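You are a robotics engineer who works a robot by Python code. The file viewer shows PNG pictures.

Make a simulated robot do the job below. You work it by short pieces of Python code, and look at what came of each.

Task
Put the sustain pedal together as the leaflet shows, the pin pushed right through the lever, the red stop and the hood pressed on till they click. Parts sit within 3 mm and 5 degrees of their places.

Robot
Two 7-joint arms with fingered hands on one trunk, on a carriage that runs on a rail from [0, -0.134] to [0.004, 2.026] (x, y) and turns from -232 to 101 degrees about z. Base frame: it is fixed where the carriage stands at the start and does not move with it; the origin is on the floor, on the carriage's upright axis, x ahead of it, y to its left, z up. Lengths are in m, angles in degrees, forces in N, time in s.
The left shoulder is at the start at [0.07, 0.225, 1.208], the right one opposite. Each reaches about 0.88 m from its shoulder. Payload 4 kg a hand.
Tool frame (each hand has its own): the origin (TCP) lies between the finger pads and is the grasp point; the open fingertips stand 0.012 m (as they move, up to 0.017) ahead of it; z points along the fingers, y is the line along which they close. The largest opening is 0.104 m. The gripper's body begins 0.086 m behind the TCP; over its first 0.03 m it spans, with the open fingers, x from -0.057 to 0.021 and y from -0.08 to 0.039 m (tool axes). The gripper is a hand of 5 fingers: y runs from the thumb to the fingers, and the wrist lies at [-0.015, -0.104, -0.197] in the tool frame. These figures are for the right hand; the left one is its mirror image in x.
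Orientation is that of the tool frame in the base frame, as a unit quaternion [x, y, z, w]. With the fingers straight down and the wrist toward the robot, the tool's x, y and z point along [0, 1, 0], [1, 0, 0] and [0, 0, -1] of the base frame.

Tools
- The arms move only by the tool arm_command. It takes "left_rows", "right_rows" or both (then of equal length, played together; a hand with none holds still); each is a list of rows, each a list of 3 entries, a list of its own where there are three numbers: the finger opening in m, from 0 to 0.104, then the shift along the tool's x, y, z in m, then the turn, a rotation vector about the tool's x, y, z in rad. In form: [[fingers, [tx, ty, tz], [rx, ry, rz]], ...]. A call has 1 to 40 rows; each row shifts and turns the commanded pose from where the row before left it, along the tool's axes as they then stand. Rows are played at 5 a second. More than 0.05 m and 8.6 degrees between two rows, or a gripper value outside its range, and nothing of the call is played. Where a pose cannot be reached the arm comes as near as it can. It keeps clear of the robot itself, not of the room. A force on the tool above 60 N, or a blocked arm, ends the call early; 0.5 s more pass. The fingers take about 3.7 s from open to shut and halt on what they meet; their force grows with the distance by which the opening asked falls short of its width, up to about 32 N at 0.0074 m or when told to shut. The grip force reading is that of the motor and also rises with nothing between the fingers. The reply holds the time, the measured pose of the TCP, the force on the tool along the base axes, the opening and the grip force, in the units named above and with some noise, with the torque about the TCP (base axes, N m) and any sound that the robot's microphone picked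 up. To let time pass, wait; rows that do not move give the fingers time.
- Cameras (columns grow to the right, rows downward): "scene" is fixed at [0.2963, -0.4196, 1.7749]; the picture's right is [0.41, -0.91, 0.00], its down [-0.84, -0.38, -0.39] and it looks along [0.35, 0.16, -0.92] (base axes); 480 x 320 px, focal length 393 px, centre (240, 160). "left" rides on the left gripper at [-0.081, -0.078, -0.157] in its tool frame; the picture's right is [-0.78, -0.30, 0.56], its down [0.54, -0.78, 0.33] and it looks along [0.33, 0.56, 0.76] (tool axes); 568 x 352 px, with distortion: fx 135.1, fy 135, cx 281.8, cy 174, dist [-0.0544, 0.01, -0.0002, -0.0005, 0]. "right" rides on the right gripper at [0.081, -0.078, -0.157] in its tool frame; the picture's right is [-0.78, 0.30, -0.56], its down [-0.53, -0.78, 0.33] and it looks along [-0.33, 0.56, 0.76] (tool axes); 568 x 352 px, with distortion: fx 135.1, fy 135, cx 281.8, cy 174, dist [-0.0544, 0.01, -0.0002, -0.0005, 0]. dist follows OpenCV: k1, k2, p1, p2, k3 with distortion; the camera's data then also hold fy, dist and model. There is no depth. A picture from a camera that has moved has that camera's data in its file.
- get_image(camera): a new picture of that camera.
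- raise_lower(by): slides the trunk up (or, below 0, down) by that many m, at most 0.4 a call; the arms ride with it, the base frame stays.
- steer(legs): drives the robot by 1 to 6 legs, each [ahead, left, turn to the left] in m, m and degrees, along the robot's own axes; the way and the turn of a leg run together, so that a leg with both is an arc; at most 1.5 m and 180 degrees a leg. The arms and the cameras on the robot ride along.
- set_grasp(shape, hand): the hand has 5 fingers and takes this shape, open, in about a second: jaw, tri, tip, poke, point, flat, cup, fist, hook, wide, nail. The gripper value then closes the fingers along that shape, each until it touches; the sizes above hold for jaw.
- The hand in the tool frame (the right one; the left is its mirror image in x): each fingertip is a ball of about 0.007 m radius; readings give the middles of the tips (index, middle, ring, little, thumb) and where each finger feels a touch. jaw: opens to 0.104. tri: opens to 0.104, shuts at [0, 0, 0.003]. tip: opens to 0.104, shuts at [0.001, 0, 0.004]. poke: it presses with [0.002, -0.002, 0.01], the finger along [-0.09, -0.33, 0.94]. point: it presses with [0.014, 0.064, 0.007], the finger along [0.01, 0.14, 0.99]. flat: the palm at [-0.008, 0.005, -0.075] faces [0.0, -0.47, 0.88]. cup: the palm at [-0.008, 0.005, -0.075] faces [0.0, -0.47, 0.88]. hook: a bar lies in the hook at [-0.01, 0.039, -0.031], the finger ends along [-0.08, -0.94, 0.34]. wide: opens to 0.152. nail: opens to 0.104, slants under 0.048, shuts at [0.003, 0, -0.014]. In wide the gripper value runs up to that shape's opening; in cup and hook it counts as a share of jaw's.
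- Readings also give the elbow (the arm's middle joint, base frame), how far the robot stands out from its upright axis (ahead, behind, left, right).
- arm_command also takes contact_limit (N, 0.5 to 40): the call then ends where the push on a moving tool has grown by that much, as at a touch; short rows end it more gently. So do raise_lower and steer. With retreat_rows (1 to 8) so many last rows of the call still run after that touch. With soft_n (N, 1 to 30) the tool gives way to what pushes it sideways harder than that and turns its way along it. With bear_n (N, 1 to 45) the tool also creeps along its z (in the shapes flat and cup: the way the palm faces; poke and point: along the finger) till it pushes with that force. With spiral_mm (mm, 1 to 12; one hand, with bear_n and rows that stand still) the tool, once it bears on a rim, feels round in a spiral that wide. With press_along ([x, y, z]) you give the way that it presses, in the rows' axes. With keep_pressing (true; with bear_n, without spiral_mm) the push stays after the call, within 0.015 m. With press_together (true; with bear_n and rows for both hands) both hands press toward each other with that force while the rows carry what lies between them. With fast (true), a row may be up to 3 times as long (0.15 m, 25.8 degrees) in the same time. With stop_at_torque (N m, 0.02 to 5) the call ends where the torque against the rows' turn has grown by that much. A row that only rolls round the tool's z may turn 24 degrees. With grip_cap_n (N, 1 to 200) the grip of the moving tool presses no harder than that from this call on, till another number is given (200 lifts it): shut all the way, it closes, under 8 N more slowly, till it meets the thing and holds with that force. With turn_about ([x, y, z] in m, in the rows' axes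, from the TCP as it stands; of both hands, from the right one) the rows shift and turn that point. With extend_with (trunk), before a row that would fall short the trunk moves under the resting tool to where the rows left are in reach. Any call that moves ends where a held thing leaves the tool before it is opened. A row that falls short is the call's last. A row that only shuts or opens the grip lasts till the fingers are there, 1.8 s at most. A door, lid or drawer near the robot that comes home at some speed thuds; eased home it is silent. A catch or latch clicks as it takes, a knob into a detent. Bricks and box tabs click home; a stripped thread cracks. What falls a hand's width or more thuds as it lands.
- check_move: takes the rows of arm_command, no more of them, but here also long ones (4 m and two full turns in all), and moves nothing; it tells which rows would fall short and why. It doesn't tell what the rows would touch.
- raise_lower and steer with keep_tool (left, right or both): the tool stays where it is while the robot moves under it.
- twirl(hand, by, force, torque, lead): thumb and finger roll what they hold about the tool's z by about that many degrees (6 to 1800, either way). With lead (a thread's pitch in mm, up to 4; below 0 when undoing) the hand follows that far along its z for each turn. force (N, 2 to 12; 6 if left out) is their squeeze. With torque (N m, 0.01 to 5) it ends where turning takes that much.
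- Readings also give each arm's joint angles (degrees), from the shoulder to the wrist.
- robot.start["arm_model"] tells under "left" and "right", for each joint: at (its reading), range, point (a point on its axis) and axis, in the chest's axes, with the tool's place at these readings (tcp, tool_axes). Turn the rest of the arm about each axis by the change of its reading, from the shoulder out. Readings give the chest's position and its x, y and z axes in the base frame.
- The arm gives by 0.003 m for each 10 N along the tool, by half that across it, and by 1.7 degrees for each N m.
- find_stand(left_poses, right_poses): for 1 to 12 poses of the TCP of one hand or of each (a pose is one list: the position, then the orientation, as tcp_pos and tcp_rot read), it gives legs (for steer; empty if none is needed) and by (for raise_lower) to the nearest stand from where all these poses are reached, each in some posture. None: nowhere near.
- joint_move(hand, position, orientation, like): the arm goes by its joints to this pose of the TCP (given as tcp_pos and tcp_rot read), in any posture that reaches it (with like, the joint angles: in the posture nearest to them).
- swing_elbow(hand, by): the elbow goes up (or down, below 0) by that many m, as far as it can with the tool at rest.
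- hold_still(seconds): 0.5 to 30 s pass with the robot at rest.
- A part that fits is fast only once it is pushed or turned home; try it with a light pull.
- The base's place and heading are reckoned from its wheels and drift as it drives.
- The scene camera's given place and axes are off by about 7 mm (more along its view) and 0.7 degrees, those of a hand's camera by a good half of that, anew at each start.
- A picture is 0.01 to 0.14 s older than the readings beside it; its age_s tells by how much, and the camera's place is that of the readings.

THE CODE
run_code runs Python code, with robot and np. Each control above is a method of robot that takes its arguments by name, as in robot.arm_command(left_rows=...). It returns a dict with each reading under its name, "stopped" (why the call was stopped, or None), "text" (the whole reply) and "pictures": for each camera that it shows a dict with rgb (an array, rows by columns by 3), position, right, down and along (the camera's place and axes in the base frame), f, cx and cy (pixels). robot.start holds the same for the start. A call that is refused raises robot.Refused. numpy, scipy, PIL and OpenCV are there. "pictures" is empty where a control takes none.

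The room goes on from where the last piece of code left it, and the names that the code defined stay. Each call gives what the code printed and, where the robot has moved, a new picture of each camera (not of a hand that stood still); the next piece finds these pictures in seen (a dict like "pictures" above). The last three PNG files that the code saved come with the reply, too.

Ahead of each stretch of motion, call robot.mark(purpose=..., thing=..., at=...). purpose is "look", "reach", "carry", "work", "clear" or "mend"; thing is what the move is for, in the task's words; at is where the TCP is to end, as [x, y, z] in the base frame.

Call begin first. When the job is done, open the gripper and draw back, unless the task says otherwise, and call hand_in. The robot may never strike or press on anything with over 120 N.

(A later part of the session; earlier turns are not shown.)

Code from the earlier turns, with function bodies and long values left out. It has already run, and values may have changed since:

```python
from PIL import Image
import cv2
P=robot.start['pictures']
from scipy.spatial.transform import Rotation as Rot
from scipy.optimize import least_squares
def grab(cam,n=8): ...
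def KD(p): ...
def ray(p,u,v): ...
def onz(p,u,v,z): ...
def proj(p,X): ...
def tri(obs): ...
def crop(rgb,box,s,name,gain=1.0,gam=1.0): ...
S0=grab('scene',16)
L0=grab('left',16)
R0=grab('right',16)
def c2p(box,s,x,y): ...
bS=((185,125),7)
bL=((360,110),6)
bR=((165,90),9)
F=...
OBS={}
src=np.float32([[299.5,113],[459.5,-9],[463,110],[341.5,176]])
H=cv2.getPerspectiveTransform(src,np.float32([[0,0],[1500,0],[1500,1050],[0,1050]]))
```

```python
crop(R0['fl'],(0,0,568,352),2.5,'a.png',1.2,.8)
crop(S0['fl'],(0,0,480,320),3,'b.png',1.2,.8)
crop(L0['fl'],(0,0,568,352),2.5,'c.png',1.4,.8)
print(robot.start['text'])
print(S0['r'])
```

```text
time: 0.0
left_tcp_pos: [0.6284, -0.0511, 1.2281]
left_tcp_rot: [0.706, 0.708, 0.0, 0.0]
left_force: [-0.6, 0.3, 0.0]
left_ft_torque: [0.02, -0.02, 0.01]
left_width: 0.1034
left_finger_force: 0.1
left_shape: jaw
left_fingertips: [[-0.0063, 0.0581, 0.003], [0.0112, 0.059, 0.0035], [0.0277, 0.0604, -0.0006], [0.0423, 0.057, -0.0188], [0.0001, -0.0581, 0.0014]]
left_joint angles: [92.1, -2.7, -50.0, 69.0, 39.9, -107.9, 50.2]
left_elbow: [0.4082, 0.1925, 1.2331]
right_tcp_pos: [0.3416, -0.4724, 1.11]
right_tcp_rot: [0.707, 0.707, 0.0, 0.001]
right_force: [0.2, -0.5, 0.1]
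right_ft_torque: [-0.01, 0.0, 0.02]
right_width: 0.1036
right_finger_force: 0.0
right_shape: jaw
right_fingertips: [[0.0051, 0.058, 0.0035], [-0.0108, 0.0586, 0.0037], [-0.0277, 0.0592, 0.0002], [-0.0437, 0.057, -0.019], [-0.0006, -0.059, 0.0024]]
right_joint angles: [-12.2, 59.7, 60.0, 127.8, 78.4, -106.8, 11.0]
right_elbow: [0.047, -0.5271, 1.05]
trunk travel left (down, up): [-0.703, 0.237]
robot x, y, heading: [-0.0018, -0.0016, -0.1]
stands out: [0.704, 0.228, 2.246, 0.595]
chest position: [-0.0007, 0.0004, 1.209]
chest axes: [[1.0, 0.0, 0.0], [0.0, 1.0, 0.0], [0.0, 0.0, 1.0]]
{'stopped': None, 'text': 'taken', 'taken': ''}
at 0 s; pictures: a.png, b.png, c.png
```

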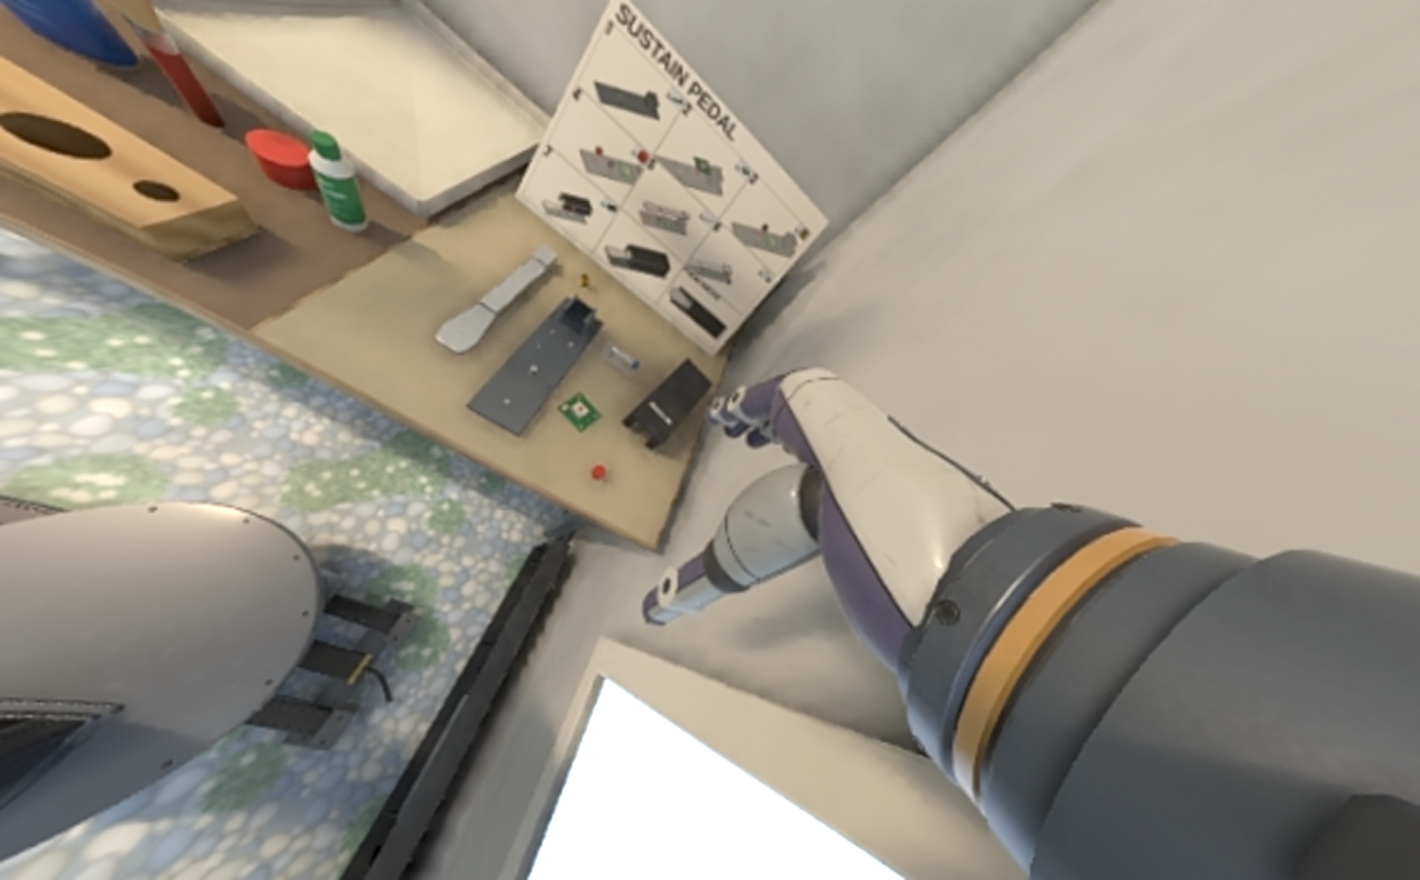

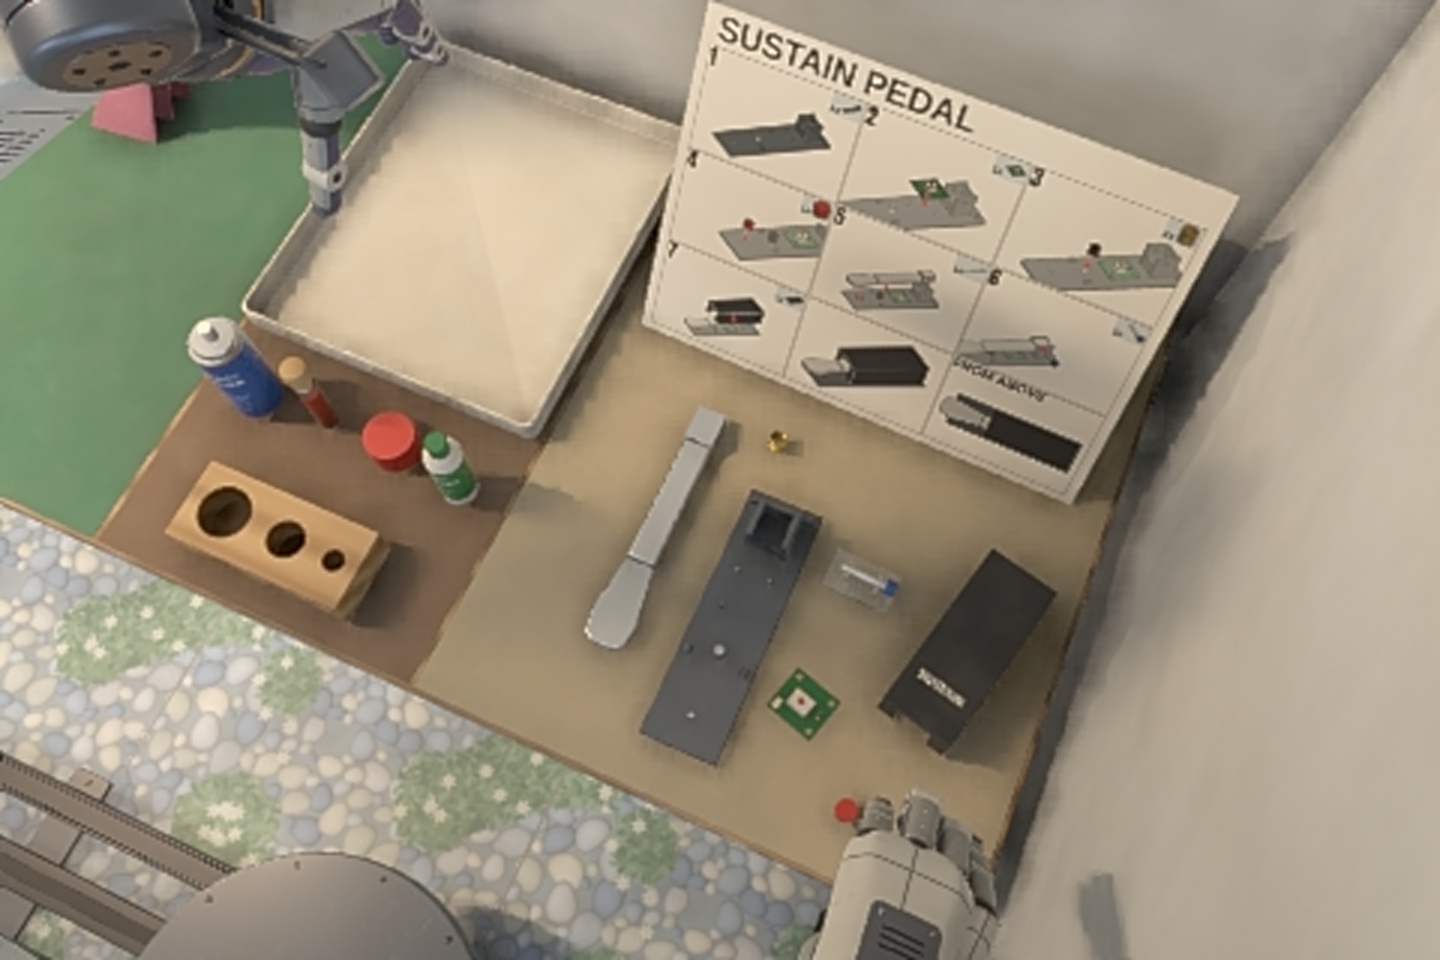

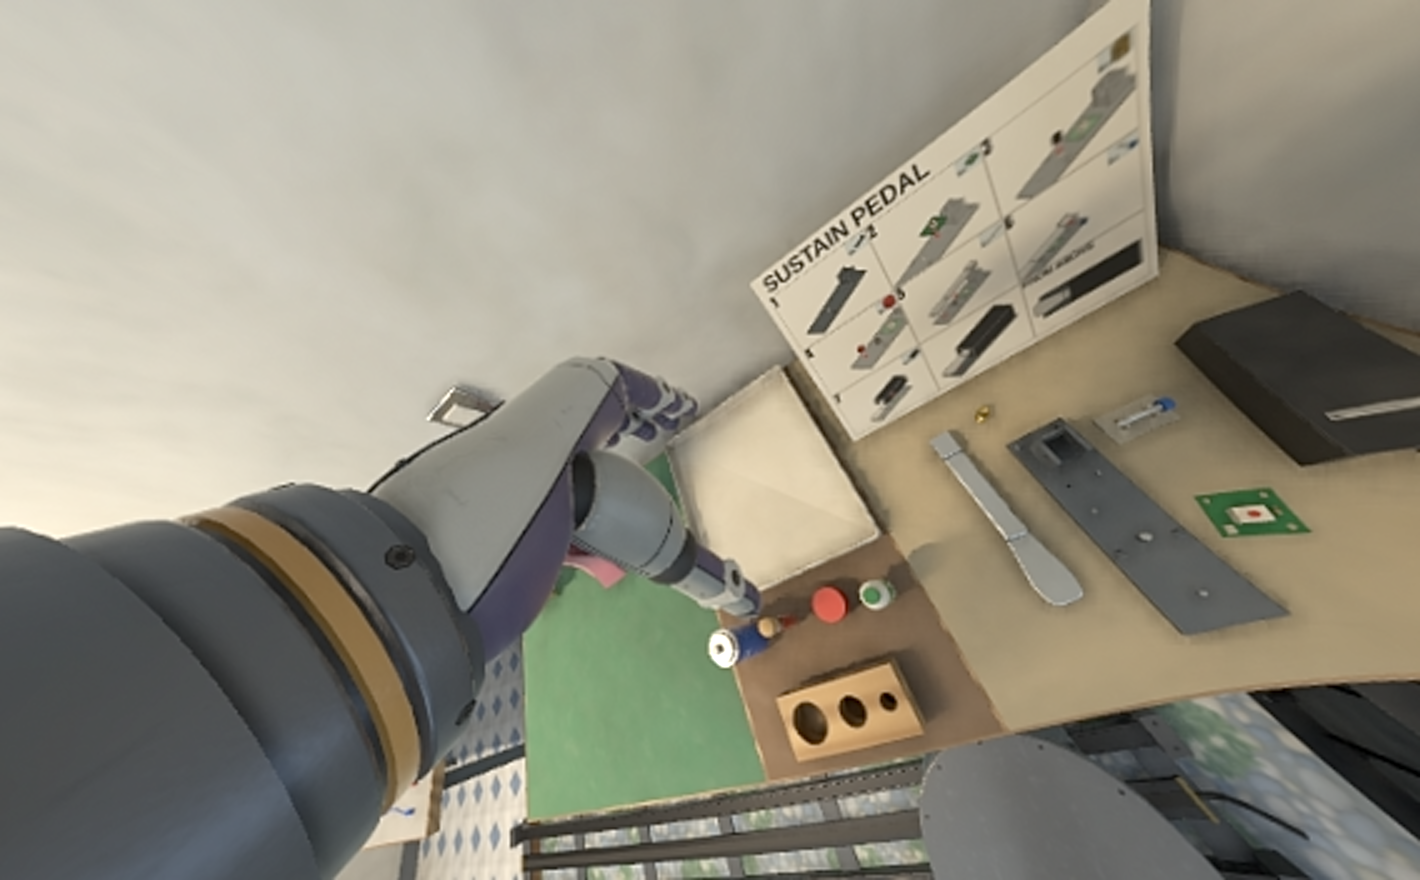

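```python
fS=((0,0),3);fL=((0,0),2.5);fR=((0,0),2.5)
F2={'lfTL':[(710,2),(750,283),None],'lfTR':[(1239,197),None,(831,222)],'lfBL':[(642,324),(854,441),(515,195)],'lfBR':[(1071,504),(1158,274),(712,356)],
'bottle':[(436,442),(872,596),(321,138)],'lid':[(389,436),(829,604),(277,147)],'hole3':[(333,559),(888,701),(156,190)],'hole2':[(285,539),(852,711),(55,136)],'matc':[(414,682),(1003,729),(250,329)],'can':[(207,330),(720,649),None]}
for k,v in F2.items():
    OBS[k]=[(p,)+c2p(*b,*c) for p,b,c in zip((S0,L0,R0),(fS,fL,fR),v) if c]
def adj(p,x):
    q=dict(p);R=Rot.from_rotvec(x[3:6]).as_matrix()
    q['position']=p['position']+x[:3]
    for a in('right','down','along'):q[a]=R@p[a]
    return q
keys=list(OBS)
X0=np.array([tri(OBS[k])[0] for k in keys])
def res(x):
    cams={id(S0):adj(S0,x[:6]),id(L0):adj(L0,x[6:12]),id(R0):adj(R0,x[12:18])}
    r=[x[:3]/.005,x[3:6]/.008,x[6:9]/.003,x[9:12]/.005,x[12:15]/.003,x[15:18]/.005]
    for i,k in enumerate(keys):
        for p,u,v in OBS[k]: r.append((proj(cams[id(p)],x[18+3*i:21+3*i])[0]-[u,v])/.3)
    return np.concatenate(r)
s=least_squares(res,np.r_[np.zeros(18),X0.ravel()],loss='soft_l1')
print(s.x[:18].reshape(3,6).round(4),np.std(s.fun))
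for i,k in enumerate(keys):print(k,s.x[18+3*i:21+3*i].round(4))
Sa,La,Ra=adj(S0,s.x[:6]),adj(L0,s.x[6:12]),adj(R0,s.x[12:18])
zt=.822
for c in [(1165,360),(1075,610),(1000,860),(414,686),(830,885)]: print('edge',onz(Sa,*c2p(*fS,*c),zt).round(3))
print('corner',onz(Ra,*c2p(*fR,660,549),zt))
for c in [(535,548),(345,878),(573,555),(410,878)]: print('floor',onz(Ra,*c2p(*fR,*c),0).round(3))
# wall corner
for p,b,cs in [(Sa,fS,[(1430,5),(1300,170)]),(Ra,fR,[(1095,3),(900,180)]),(La,fL,[(1180,10),(1172,120)])]:
    for c in cs:
        d=ray(p,*c2p(*b,*c)); print(p['position'][:2].round(3),(d[1]/d[0]).round(3),[(xx,round(p['position'][1]+(xx-p['position'][0])*d[1]/d[0],3)) for xx in (.9,.95,1.0)])
```

```text
[[-0.0056 -0.0009  0.0029  0.0017 -0.0026 -0.0045]
 [-0.0014  0.0008 -0.0046  0.0055  0.0038  0.0089]
 [ 0.0052 -0.0004  0.0019 -0.0032 -0.0018 -0.0077]] 0.6346294234448618
baseNL [ 0.4314 -0.2861  0.8268]
baseNR [ 0.431  -0.3536  0.8288]
baseFR [ 0.6597 -0.3522  0.8334]
baseFL [ 0.6606 -0.2857  0.8295]
stud [ 0.4583 -0.319   0.8377]
boss [ 0.5144 -0.3189  0.8437]
pegFL [ 0.5866 -0.3038  0.8353]
pegFR [ 0.586  -0.3336  0.8391]
pegNL [ 0.5529 -0.3042  0.8365]
btn [ 0.5041 -0.3955  0.8372]
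pcbA [ 0.5321 -0.3822  0.8263]
pcbB [ 0.5188 -0.4252  0.8275]
pcbC [ 0.4797 -0.4139  0.8262]
pcbD [ 0.4928 -0.3703  0.8255]
spring [ 0.709  -0.2892  0.8348]
pinhead [ 0.6207 -0.4273  0.8413]
pintip [ 0.6223 -0.3837  0.8394]
hoodFR [ 0.662  -0.551   0.8678]
hoodFL [ 0.6775 -0.4923  0.8661]
red [ 0.4414 -0.4602  0.8282]
lfTL [ 0.9166 -0.1333  1.0896]
lfTR [ 0.8998 -0.548   1.0929]
lfBL [ 0.7696 -0.1283  0.8328]
lfBR [ 0.7587 -0.5436  0.8311]
bottle [ 0.5581 -0.0525  0.9243]
lid [0.5686 0.0174 0.8558]
hole3 [ 0.451  -0.002   0.8639]
hole2 [0.4503 0.0448 0.8624]
matc [ 0.3926 -0.0972  0.8227]
can [0.5647 0.1571 0.9442]
edge [ 0.935 -0.581  0.822]
edge [ 0.672 -0.577  0.822]
edge [ 0.455 -0.583  0.822]
edge [ 0.39  -0.1    0.822]
edge [ 0.385 -0.47   0.822]
corner [ 0.38908103 -0.5879542   0.822     ]
floor [ 0.425 -0.526  0.   ]
floor [-0.325 -0.528  0.   ]
floor [ 0.455 -0.649  0.   ]
floor [-0.324 -0.652  0.   ]
[ 0.291 -0.421] -0.257 [(0.9, np.float64(-0.577)), (0.95, np.float64(-0.59)), (1.0, np.float64(-0.603))]
[ 0.291 -0.421] -0.248 [(0.9, np.float64(-0.572)), (0.95, np.float64(-0.584)), (1.0, np.float64(-0.596))]
[ 0.27  -0.392] -0.289 [(0.9, np.float64(-0.574)), (0.95, np.float64(-0.588)), (1.0, np.float64(-0.603))]
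[ 0.27  -0.392] -0.289 [(0.9, np.float64(-0.574)), (0.95, np.float64(-0.588)), (1.0, np.float64(-0.603))]
[ 0.55  -0.132] -1.308 [(0.9, np.float64(-0.589)), (0.95, np.float64(-0.655)), (1.0, np.float64(-0.72))]
[ 0.55  -0.132] -1.486 [(0.9, np.float64(-0.651)), (0.95, np.float64(-0.726)), (1.0, np.float64(-0.8))]
at 0 s; pictures: none, as the robot has not moved
```

```python
AM=robot.start['arm_model']
def fk(side,q,chest=np.array([0,0,1.209])):
    m=AM[side];R=np.eye(3);t=np.zeros(3);pts=[]
    for i in range(7):
        a=np.array(m['axis'][i]);a=a/np.linalg.norm(a);p=np.array(m['point'][i])
        pts.append(R@p+t+chest)
        Ri=Rot.from_rotvec(a*np.radians(q[i]-m['at'][i])).as_matrix()
        t=R@(p-Ri@p)+t;R=R@Ri
    return R@np.array(m['tcp'])+t+chest,R@np.array(m['tool_axes']).T,np.array(pts)
R0m=np.array([[0,1,0],[1,0,0],[0,0,-1.]])
def Ry(psi,tx=0,ty=0): return Rot.from_euler('z',psi,degrees=True).as_matrix()@R0m@Rot.from_euler('xy',[tx,ty],degrees=True).as_matrix()
def ik(side,p,R,q0,chest=np.array([0,0,1.209]),w=1e-4):
    rg=np.array(AM[side]['range'])
    def f(q):
        a,b,_=fk(side,q,chest);return np.r_[(a-p)*10,Rot.from_matrix(b@R.T).as_rotvec()*2,(q-q0)*w]
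    s=least_squares(f,np.clip(q0,rg[:,0]+.01,rg[:,1]-.01),bounds=(rg[:,0],rg[:,1]));return s.x,np.linalg.norm(s.fun[:6])
from scipy.spatial.transform import Slerp
def simpath(side,q,poses,n=8):
    q=np.array(q,float);p0,Ra_,_=fk(side,q)
    for name,p,R in poses:
        sl=Slerp([0,1],Rot.from_matrix([Ra_,R]));mn=9;em=0
        for t in np.linspace(0,1,n+1)[1:]:
            q,e=ik(side,p0+(np.array(p)-p0)*t,sl(t).as_matrix(),q);pts=fk(side,q)[2];mn=min(mn,pts[3,1]);em=max(em,e)
        print(name,q.round(0),'err',round(em,3),'elbow',pts[3].round(3),'min',round(mn,3),'wrist',pts[5].round(3))
        p0,Ra_=np.array(p),R
    return q
simpath('right',robot.start['right_joint angles'],[('pcb up',[.505,-.397,.9],Ry(-17)),('pcb',[.505,-.397,.83],Ry(-17)),('place',[.57,-.32,.85],Ry(90)),('spring',[.709,-.289,.84],Ry(45)),('boss',[.514,-.32,.85],Ry(45)),('red',[.44,-.46,.83],Ry(20)),('stud',[.458,-.32,.84],Ry(45)),('lever',[.58,-.22,.84],Ry(90)),('lever2',[.54,-.32,.86],Ry(90)),('pin',[.62,-.43,.84],Ry(0)),('hood',[.59,-.505,.85],Ry(-105)),('hood2',[.58,-.32,.86],Ry(-90))])
print(robot.check_move(right_rows=[[.05,[.075,.163,.21],[0,0,.3]]])['text'])
print([robot.get_image(camera='right')['pictures']['right']['position'] for i in range(4)])
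```

```text
pcb up [  7.  50.  -3. 116.  32. -82.  38.] err 0.0 elbow [ 0.116 -0.485  0.994] min -0.524 wrist [ 0.401 -0.381  1.097]
pcb [  2.  46.  -6. 111.  26. -72.  37.] err 0.0 elbow [ 0.097 -0.47   0.974] min -0.484 wrist [ 0.401 -0.381  1.027]
place [ 42.  39. -27.  66.  83. -93. -83.] err 0.0 elbow [ 0.265 -0.432  1.022] min -0.492 wrist [ 0.585 -0.425  1.047]
spring [ 52.  26. -28.  48.  65. -67. -49.] err 0.0 elbow [ 0.325 -0.368  1.034] min -0.425 wrist [ 0.646 -0.374  1.037]
boss [ 15.  52. -15. 101.  71. -67. -29.] err 0.0 elbow [ 0.144 -0.488  1.006] min -0.488 wrist [ 0.451 -0.405  1.047]
red [-21.  58.  15. 104.  71. -54. -19.] err 0.0 elbow [ 0.027 -0.517  1.038] min -0.519 wrist [ 0.347 -0.51   1.027]
stud [  0.  55.  -7. 111.  71. -63. -27.] err 0.0 elbow [ 0.09  -0.503  1.013] min -0.517 wrist [ 0.395 -0.405  1.037]
lever [ 43.  31. -31.  71.  79. -88. -73.] err 0.0 elbow [ 0.283 -0.392  1.003] min -0.494 wrist [ 0.595 -0.325  1.037]
lever2 [ 37.  43. -25.  76.  86. -93. -78.] err 0.0 elbow [ 0.238 -0.451  1.017] min -0.451 wrist [ 0.555 -0.425  1.057]
pin [ 26.  42. -12.  82.  42. -64.   4.] err 0.0 elbow [ 0.199 -0.451  0.989] min -0.467 wrist [ 0.515 -0.445  1.037]
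hood [  41.   24.   -6.   63.  -15. -107.   89.] err 0.0 elbow [ 0.29  -0.362  0.988] min -0.443 wrist [ 0.603 -0.4    1.047]
hood2 [  33.    5.   -8.   84.  -32. -115.   80.] err 0.0 elbow [ 0.271 -0.253  0.935] min -0.355 wrist [ 0.565 -0.216  1.057]
every row is in reach
right fingertips at the last pose, as now bent (base frame): [[0.562, -0.409, 0.898], [0.558, -0.426, 0.897], [0.553, -0.442, 0.901], [0.547, -0.456, 0.92], [0.448, -0.38, 0.899]]
[array([ 0.2649, -0.3913,  1.2669]), array([ 0.2649, -0.3913,  1.2669]), array([ 0.2649, -0.3913,  1.2669]), array([ 0.2649, -0.3913,  1.2669])]
at 0 s; pictures: scene
```

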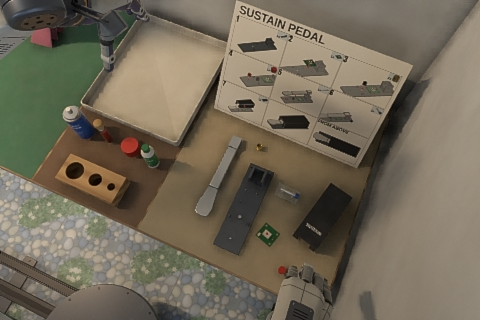

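```python
ST={'r':robot.start}
CMD={h:[np.array(robot.start[h+'_tcp_pos']),Rot.from_quat(robot.start[h+'_tcp_rot']).as_matrix(),0.104] for h in('left','right')}
def meas(h='right',r=None):
    r=r or ST['r'];return np.array(r[h+'_tcp_pos']),Rot.from_quat(r[h+'_tcp_rot']).as_matrix()
def ang(R):
    e=Rot.from_matrix(R@R0m.T).as_euler('zyx',degrees=True);return e.round(2)
def show(r,h='right',full=False):
    ST['r']=r
    if full: print(r['text']);return
    p,R=meas(h,r)
    print('t',r['time'],'stop',r['stopped'],'pos',p,'zyx',ang(R),'F',r[h+'_force'],'T',r[h+'_ft_torque'],'w',r[h+'_width'],'ff',r[h+'_finger_force'],'elb',r[h+'_elbow'])
    for l in r['text'].split('\n'):
        k=l.split(':')[0]
        if k not in robot.start: print('   ',l)
def mkrows(h,poses):
    p,R,w=CMD[h];rows=[]
    for q,Q,ww in poses:
        rows.append([float(ww),(R.T@(np.array(q)-p)).tolist(),Rot.from_matrix(R.T@Q).as_rotvec().tolist()]);p,R=np.array(q),Q
    return rows
def plan(h,wps,v=0.03,om=7.5,sm=0.012,nmin=2):
    # wps: (pos,R,width); rounded corners, eased ends
    p,R,w=CMD[h];P=[p];Rs=[R];W=[w]
    for a,b,c in wps:
        P.append(np.array(a,float));Rs.append(Rs[-1] if b is None else b);W.append(W[-1] if c is None else c)
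    P=np.array(P);d=[max(np.linalg.norm(P[i+1]-P[i])/v,np.degrees(Rot.from_matrix(Rs[i].T@Rs[i+1]).magnitude())/om,1e-3) for i in range(len(P)-1)]
    s=np.r_[0,np.cumsum(d)];T=s[-1]
    n=max(nmin,int(np.ceil(T+2)));k=np.arange(n)+.5
    vel=np.minimum(1,np.minimum(k,n-k)/2.);u=np.cumsum(vel)/vel.sum()*T;u[-1]=T
    sl=Slerp(s,Rot.from_matrix(Rs));out=[]
    for x in u:
        hw=min(sm/v,x,T-x);xs=np.linspace(x-hw,x+hw,9)
        q=np.array([np.interp(xs,s,P[:,j]).mean() for j in range(3)])
        out.append((q,sl(min(x,T)).as_matrix(),W[min(len(W)-1,max(1,np.searchsorted(s,x)))]))
    return out
def play(h,poses,full=False,**kw):
    rows=mkrows(h,poses)
    r=robot.arm_command(**{h+'_rows':rows},**kw)
    if r['stopped'] or 'bear_n' in kw or 'soft_n' in kw:
        p,R=meas(h,r);CMD[h]=[p,R,poses[-1][2]]
    else: CMD[h]=[np.array(poses[-1][0]),poses[-1][1],poses[-1][2]]
    show(r,h,full);return r
def go(wps,h='right',v=0.03,om=7.5,sm=0.012,still=0,full=False,check=True,nmin=2,**kw):
    poses=plan(h,wps,v,om,sm,nmin);poses+=[poses[-1]]*still
    if check:
        t=robot.check_move(**{h+'_rows':mkrows(h,poses)})['text']
        if not t.startswith('every row'): print(t);raise RuntimeError('reach')
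    return play(h,poses,full,**kw)
V={}
def snap(name,cam='right',n=12):
    q=grab(cam,n);q['cam']=cam;q['rd']={k:v for k,v in ST['r'].items() if k!='pictures'};V[name]=q;return q
for n_,q,c in(('S0',S0,'scene'),('L0',L0,'left'),('R0',R0,'right')):
    q['cam']=c;q['rd']={k:v for k,v in robot.start.items() if k!='pictures'};V[n_]=q
robot.mark(purpose='reach',thing='green switch board',at=[.505,-.397,.83])
show(robot.set_grasp(shape='nail',hand='right'),full=True)
r=go([([.49,-.40,.95],Ry(-16),.048)],full=True)
q=snap('R1');crop(q['fl'],(90,40,330,240),6,'a.png',1.2,.8)
```

```text
time: 0.9
left_tcp_pos: [0.6283, -0.0511, 1.2282]
left_tcp_rot: [0.706, 0.708, 0.0, 0.0]
left_force: [-0.4, -0.2, 0.2]
left_ft_torque: [0.01, 0.01, -0.02]
left_width: 0.1034
left_finger_force: 0.1
left_shape: jaw
left_fingertips: [[-0.0063, 0.0581, 0.003], [0.0112, 0.059, 0.0035], [0.0277, 0.0604, -0.0006], [0.0423, 0.057, -0.0188], [0.0001, -0.0581, 0.0014]]
left_joint angles: [92.1, -2.7, -50.0, 69.0, 39.9, -107.9, 50.2]
left_elbow: [0.4082, 0.1925, 1.2331]
right_tcp_pos: [0.3415, -0.4724, 1.11]
right_tcp_rot: [0.707, 0.707, 0.0, 0.001]
right_force: [1.0, -0.5, -1.0]
right_ft_torque: [0.0, 0.02, 0.01]
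right_width: 0.1028
right_finger_force: 0.0
right_shape: nail
right_fingertips: [[0.001, 0.0581, 0.0028], [-0.0099, -0.0043, -0.0421], [-0.0247, -0.006, -0.0523], [-0.0375, -0.0078, -0.0561], [-0.0006, -0.059, 0.0024]]
right_joint angles: [-12.2, 59.7, 60.0, 127.8, 78.4, -106.8, 11.1]
right_elbow: [0.047, -0.5271, 1.05]
trunk travel left (down, up): [-0.703, 0.237]
robot x, y, heading: [-0.0018, -0.0016, -0.1]
stands out: [0.704, 0.228, 2.246, 0.595]
chest position: [-0.0007, 0.0004, 1.209]
chest axes: [[1.0, 0.0, 0.0], [0.0, 1.0, 0.0], [0.0, 0.0, 1.0]]
time: 3.0
left_tcp_pos: [0.6281, -0.0506, 1.2283]
left_tcp_rot: [0.706, 0.708, 0.0, 0.0]
left_force: [0.6, -0.7, 0.2]
left_ft_torque: [-0.01, 0.02, 0.0]
left_width: 0.1034
left_finger_force: 0.0
left_shape: jaw
left_fingertips: [[-0.0063, 0.0581, 0.003], [0.0112, 0.059, 0.0035], [0.0277, 0.0604, -0.0006], [0.0423, 0.057, -0.0188], [0.0001, -0.0581, 0.0014]]
left_joint angles: [92.0, -2.7, -50.0, 69.1, 39.8, -107.9, 50.3]
left_elbow: [0.4075, 0.1939, 1.2303]
right_tcp_pos: [0.4424, -0.4244, 1.0014]
right_tcp_rot: [0.77, 0.638, -0.004, -0.003]
right_force: [-0.9, -0.3, 0.2]
right_ft_torque: [-0.02, -0.01, 0.0]
right_width: 0.0477
right_finger_force: 0.0
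right_shape: nail
right_fingertips: [[0.0008, 0.0309, -0.0135], [-0.0095, -0.0052, -0.0469], [-0.0246, -0.0078, -0.0548], [-0.0369, -0.0079, -0.0615], [0.0012, -0.0311, -0.0143]]
right_joint angles: [-12.2, 68.7, 23.4, 126.8, 56.4, -81.2, 36.6]
right_elbow: [0.0632, -0.5472, 1.0919]
right joints allow a turn about the tool's z of: [50.0, -210.0]
the right forearm leant on something, up to 19 N
trunk travel left (down, up): [-0.704, 0.236]
robot x, y, heading: [-0.0018, -0.0016, -0.1]
stands out: [0.704, 0.228, 2.246, 0.62]
chest position: [-0.0003, 0.001, 1.2094]
chest axes: [[1.0, 0.0, 0.0002], [0.0, 1.0, -0.0005], [-0.0002, 0.0005, 1.0]]
stops so far: 1
stopped in row 8 (right hand): the arm was blocked; the commanded pose is now the measured one
at 3 s; pictures: scene, right, a.png
```

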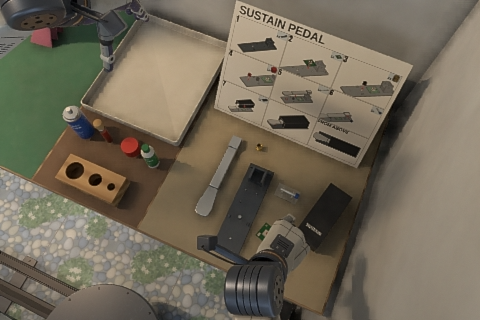

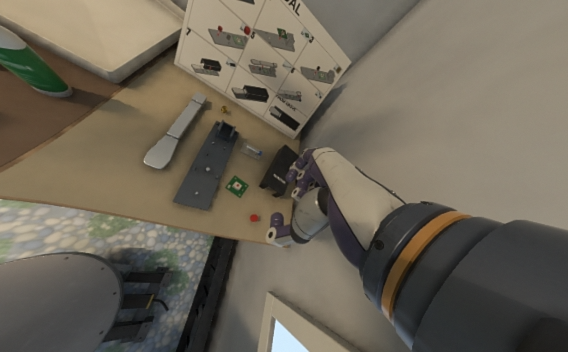

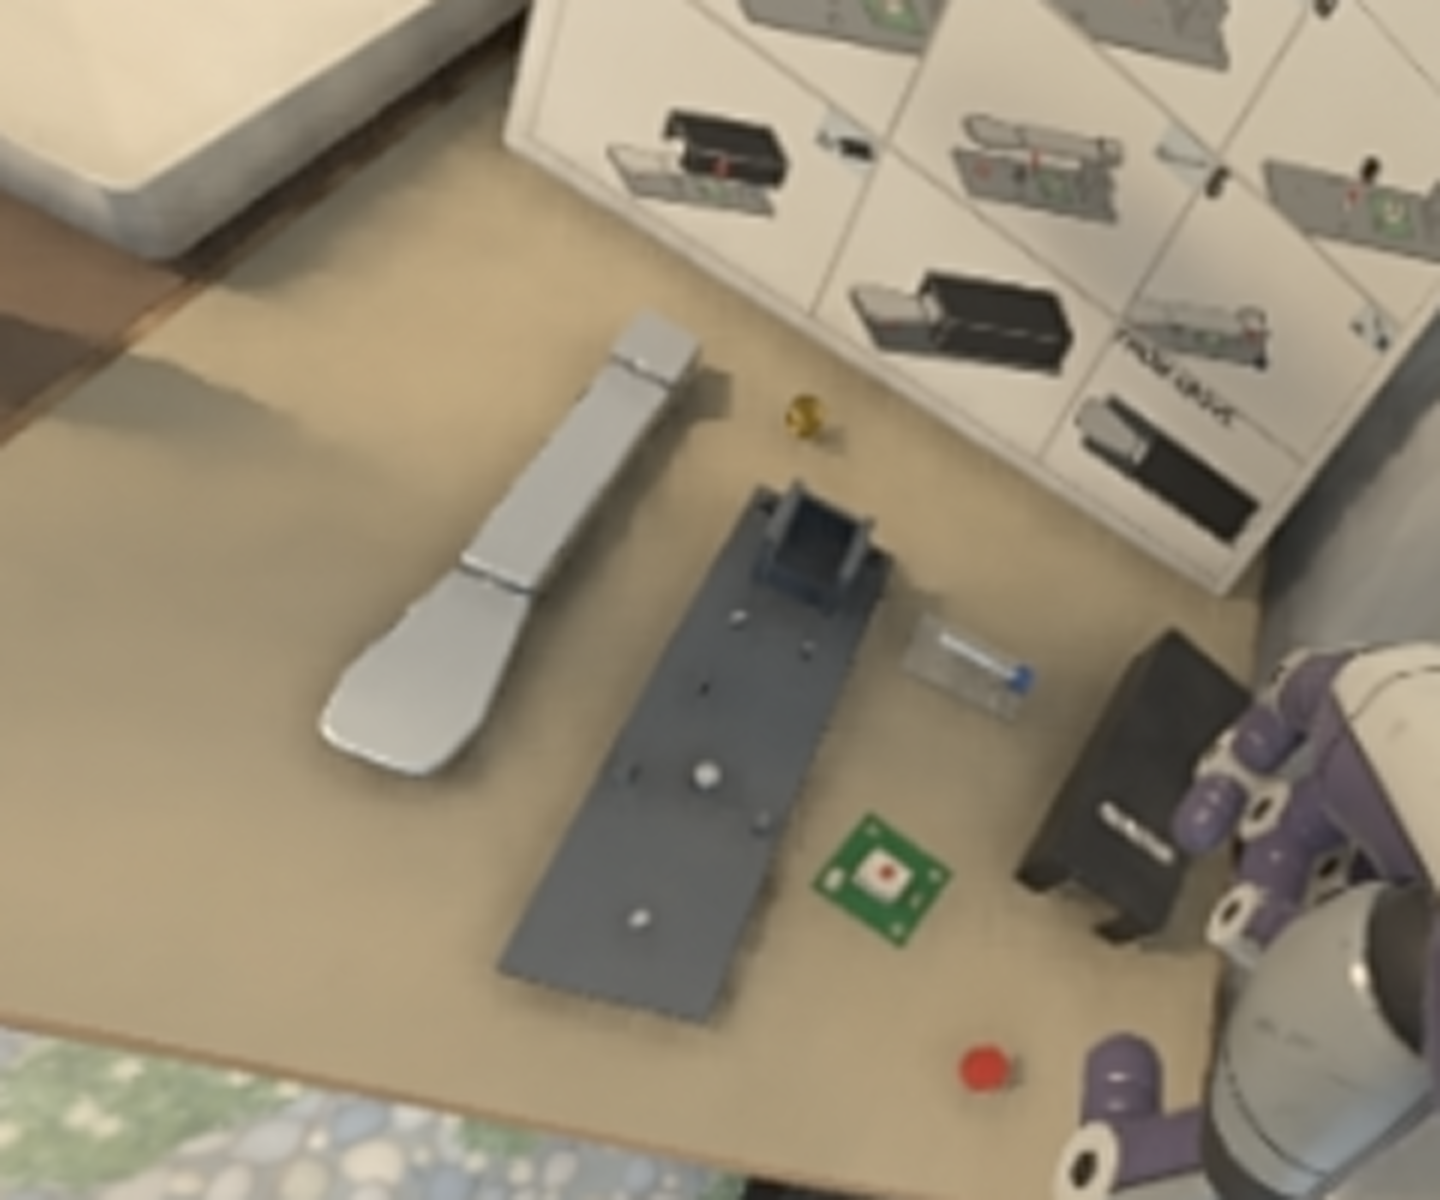

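```python
robot.mark(purpose='mend',thing='room for the right elbow at the wall',at=[.442,-.354,1.001])
r=robot.steer(legs=[[0,.07,0]]);show(r,full=True)
for h in('left','right'):
    p,R=meas(h);CMD[h]=[p,R,CMD[h][2]]
q=snap('R2');crop(q['fl'],(110,50,350,250),6,'a.png',1.2,.8)
q=snap('L2','left');q=snap('S2','scene')
```

```text
time: 4.7
left_tcp_pos: [0.6282, 0.0202, 1.2282]
left_tcp_rot: [0.706, 0.708, 0.0, -0.001]
left_force: [0.0, -0.9, 0.6]
left_ft_torque: [0.04, 0.0, -0.06]
left_width: 0.1034
left_finger_force: 0.0
left_shape: jaw
left_fingertips: [[-0.0063, 0.0581, 0.003], [0.0112, 0.059, 0.0035], [0.0277, 0.0604, -0.0006], [0.0423, 0.057, -0.0188], [0.0001, -0.0581, 0.0014]]
left_joint angles: [92.0, -2.7, -50.0, 69.2, 39.8, -107.9, 50.3]
left_elbow: [0.4064, 0.2651, 1.2363]
right_tcp_pos: [0.4428, -0.353, 0.9996]
right_tcp_rot: [0.77, 0.638, -0.004, -0.004]
right_force: [0.4, -0.1, -0.8]
right_ft_torque: [0.03, 0.05, 0.03]
right_width: 0.0477
right_finger_force: 0.0
right_shape: nail
right_fingertips: [[0.0008, 0.0309, -0.0135], [-0.0095, -0.0052, -0.0469], [-0.0246, -0.0078, -0.0548], [-0.0369, -0.0079, -0.0615], [0.0012, -0.0311, -0.0143]]
right_joint angles: [-12.3, 68.6, 23.5, 126.8, 56.4, -81.2, 36.5]
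right_elbow: [0.0646, -0.4721, 1.0883]
trunk travel left (down, up): [-0.704, 0.236]
robot x, y, heading: [0.001, 0.0723, 0.2]
stands out: [0.704, 0.228, 2.175, 0.622]
chest position: [-0.0006, 0.0701, 1.2097]
chest axes: [[1.0, 0.0015, 0.0], [-0.0015, 1.0, 0.0014], [0.0, -0.0014, 1.0]]
stops so far: 1
at 5 s; pictures: scene, right, left, a.png
```

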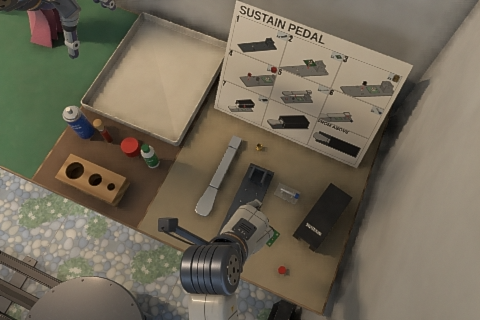

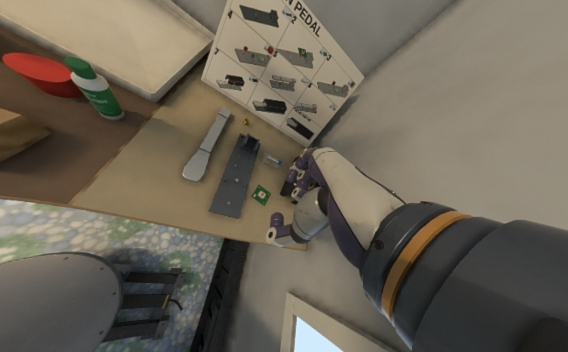

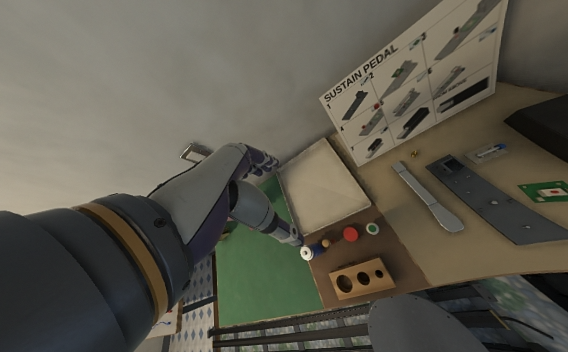

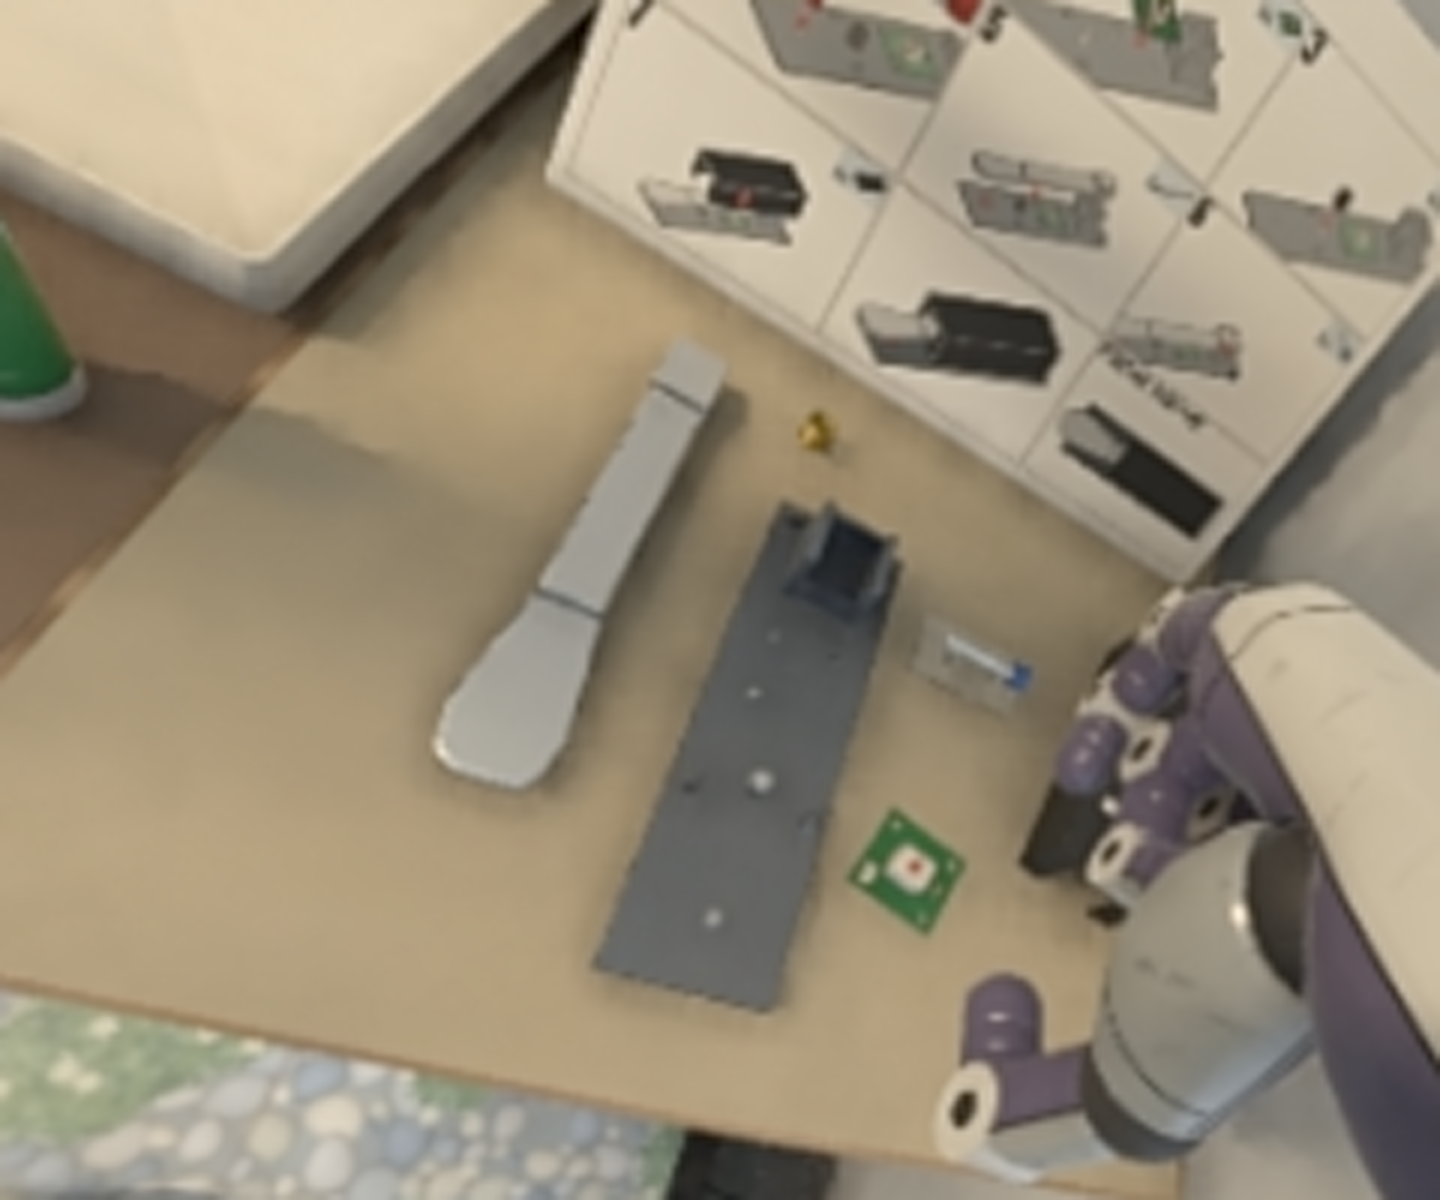

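```python
robot.mark(purpose='reach',thing='green switch board',at=[.505,-.397,.83])
r=go([([.503,-.395,.875],Ry(-16),.048)])
q=snap('R3');crop(q['fl'],(130,80,370,280),6,'a.png',1.2,.8)
q=snap('L3','left');crop(q['fl'],(400,100,568,280),6,'b.png',1.4,.8)
q=snap('S3','scene');crop(q['fl'],(185,140,365,300),6,'c.png',1.3,.8)
```

```text
t 6.6 stop None pos [ 0.5023 -0.394   0.8755] zyx [-16.01  -0.05  -0.25] F [0.1, -0.3, 0.0] T [-0.03, 0.0, 0.01] w 0.0477 ff 0.0 elb [0.0862, -0.4545, 1.0464]
    right joints allow a turn about the tool's z of: [70.0, -190.0]
    stops so far: 1
at 7 s; pictures: scene, right, a.png, b.png, c.png
```

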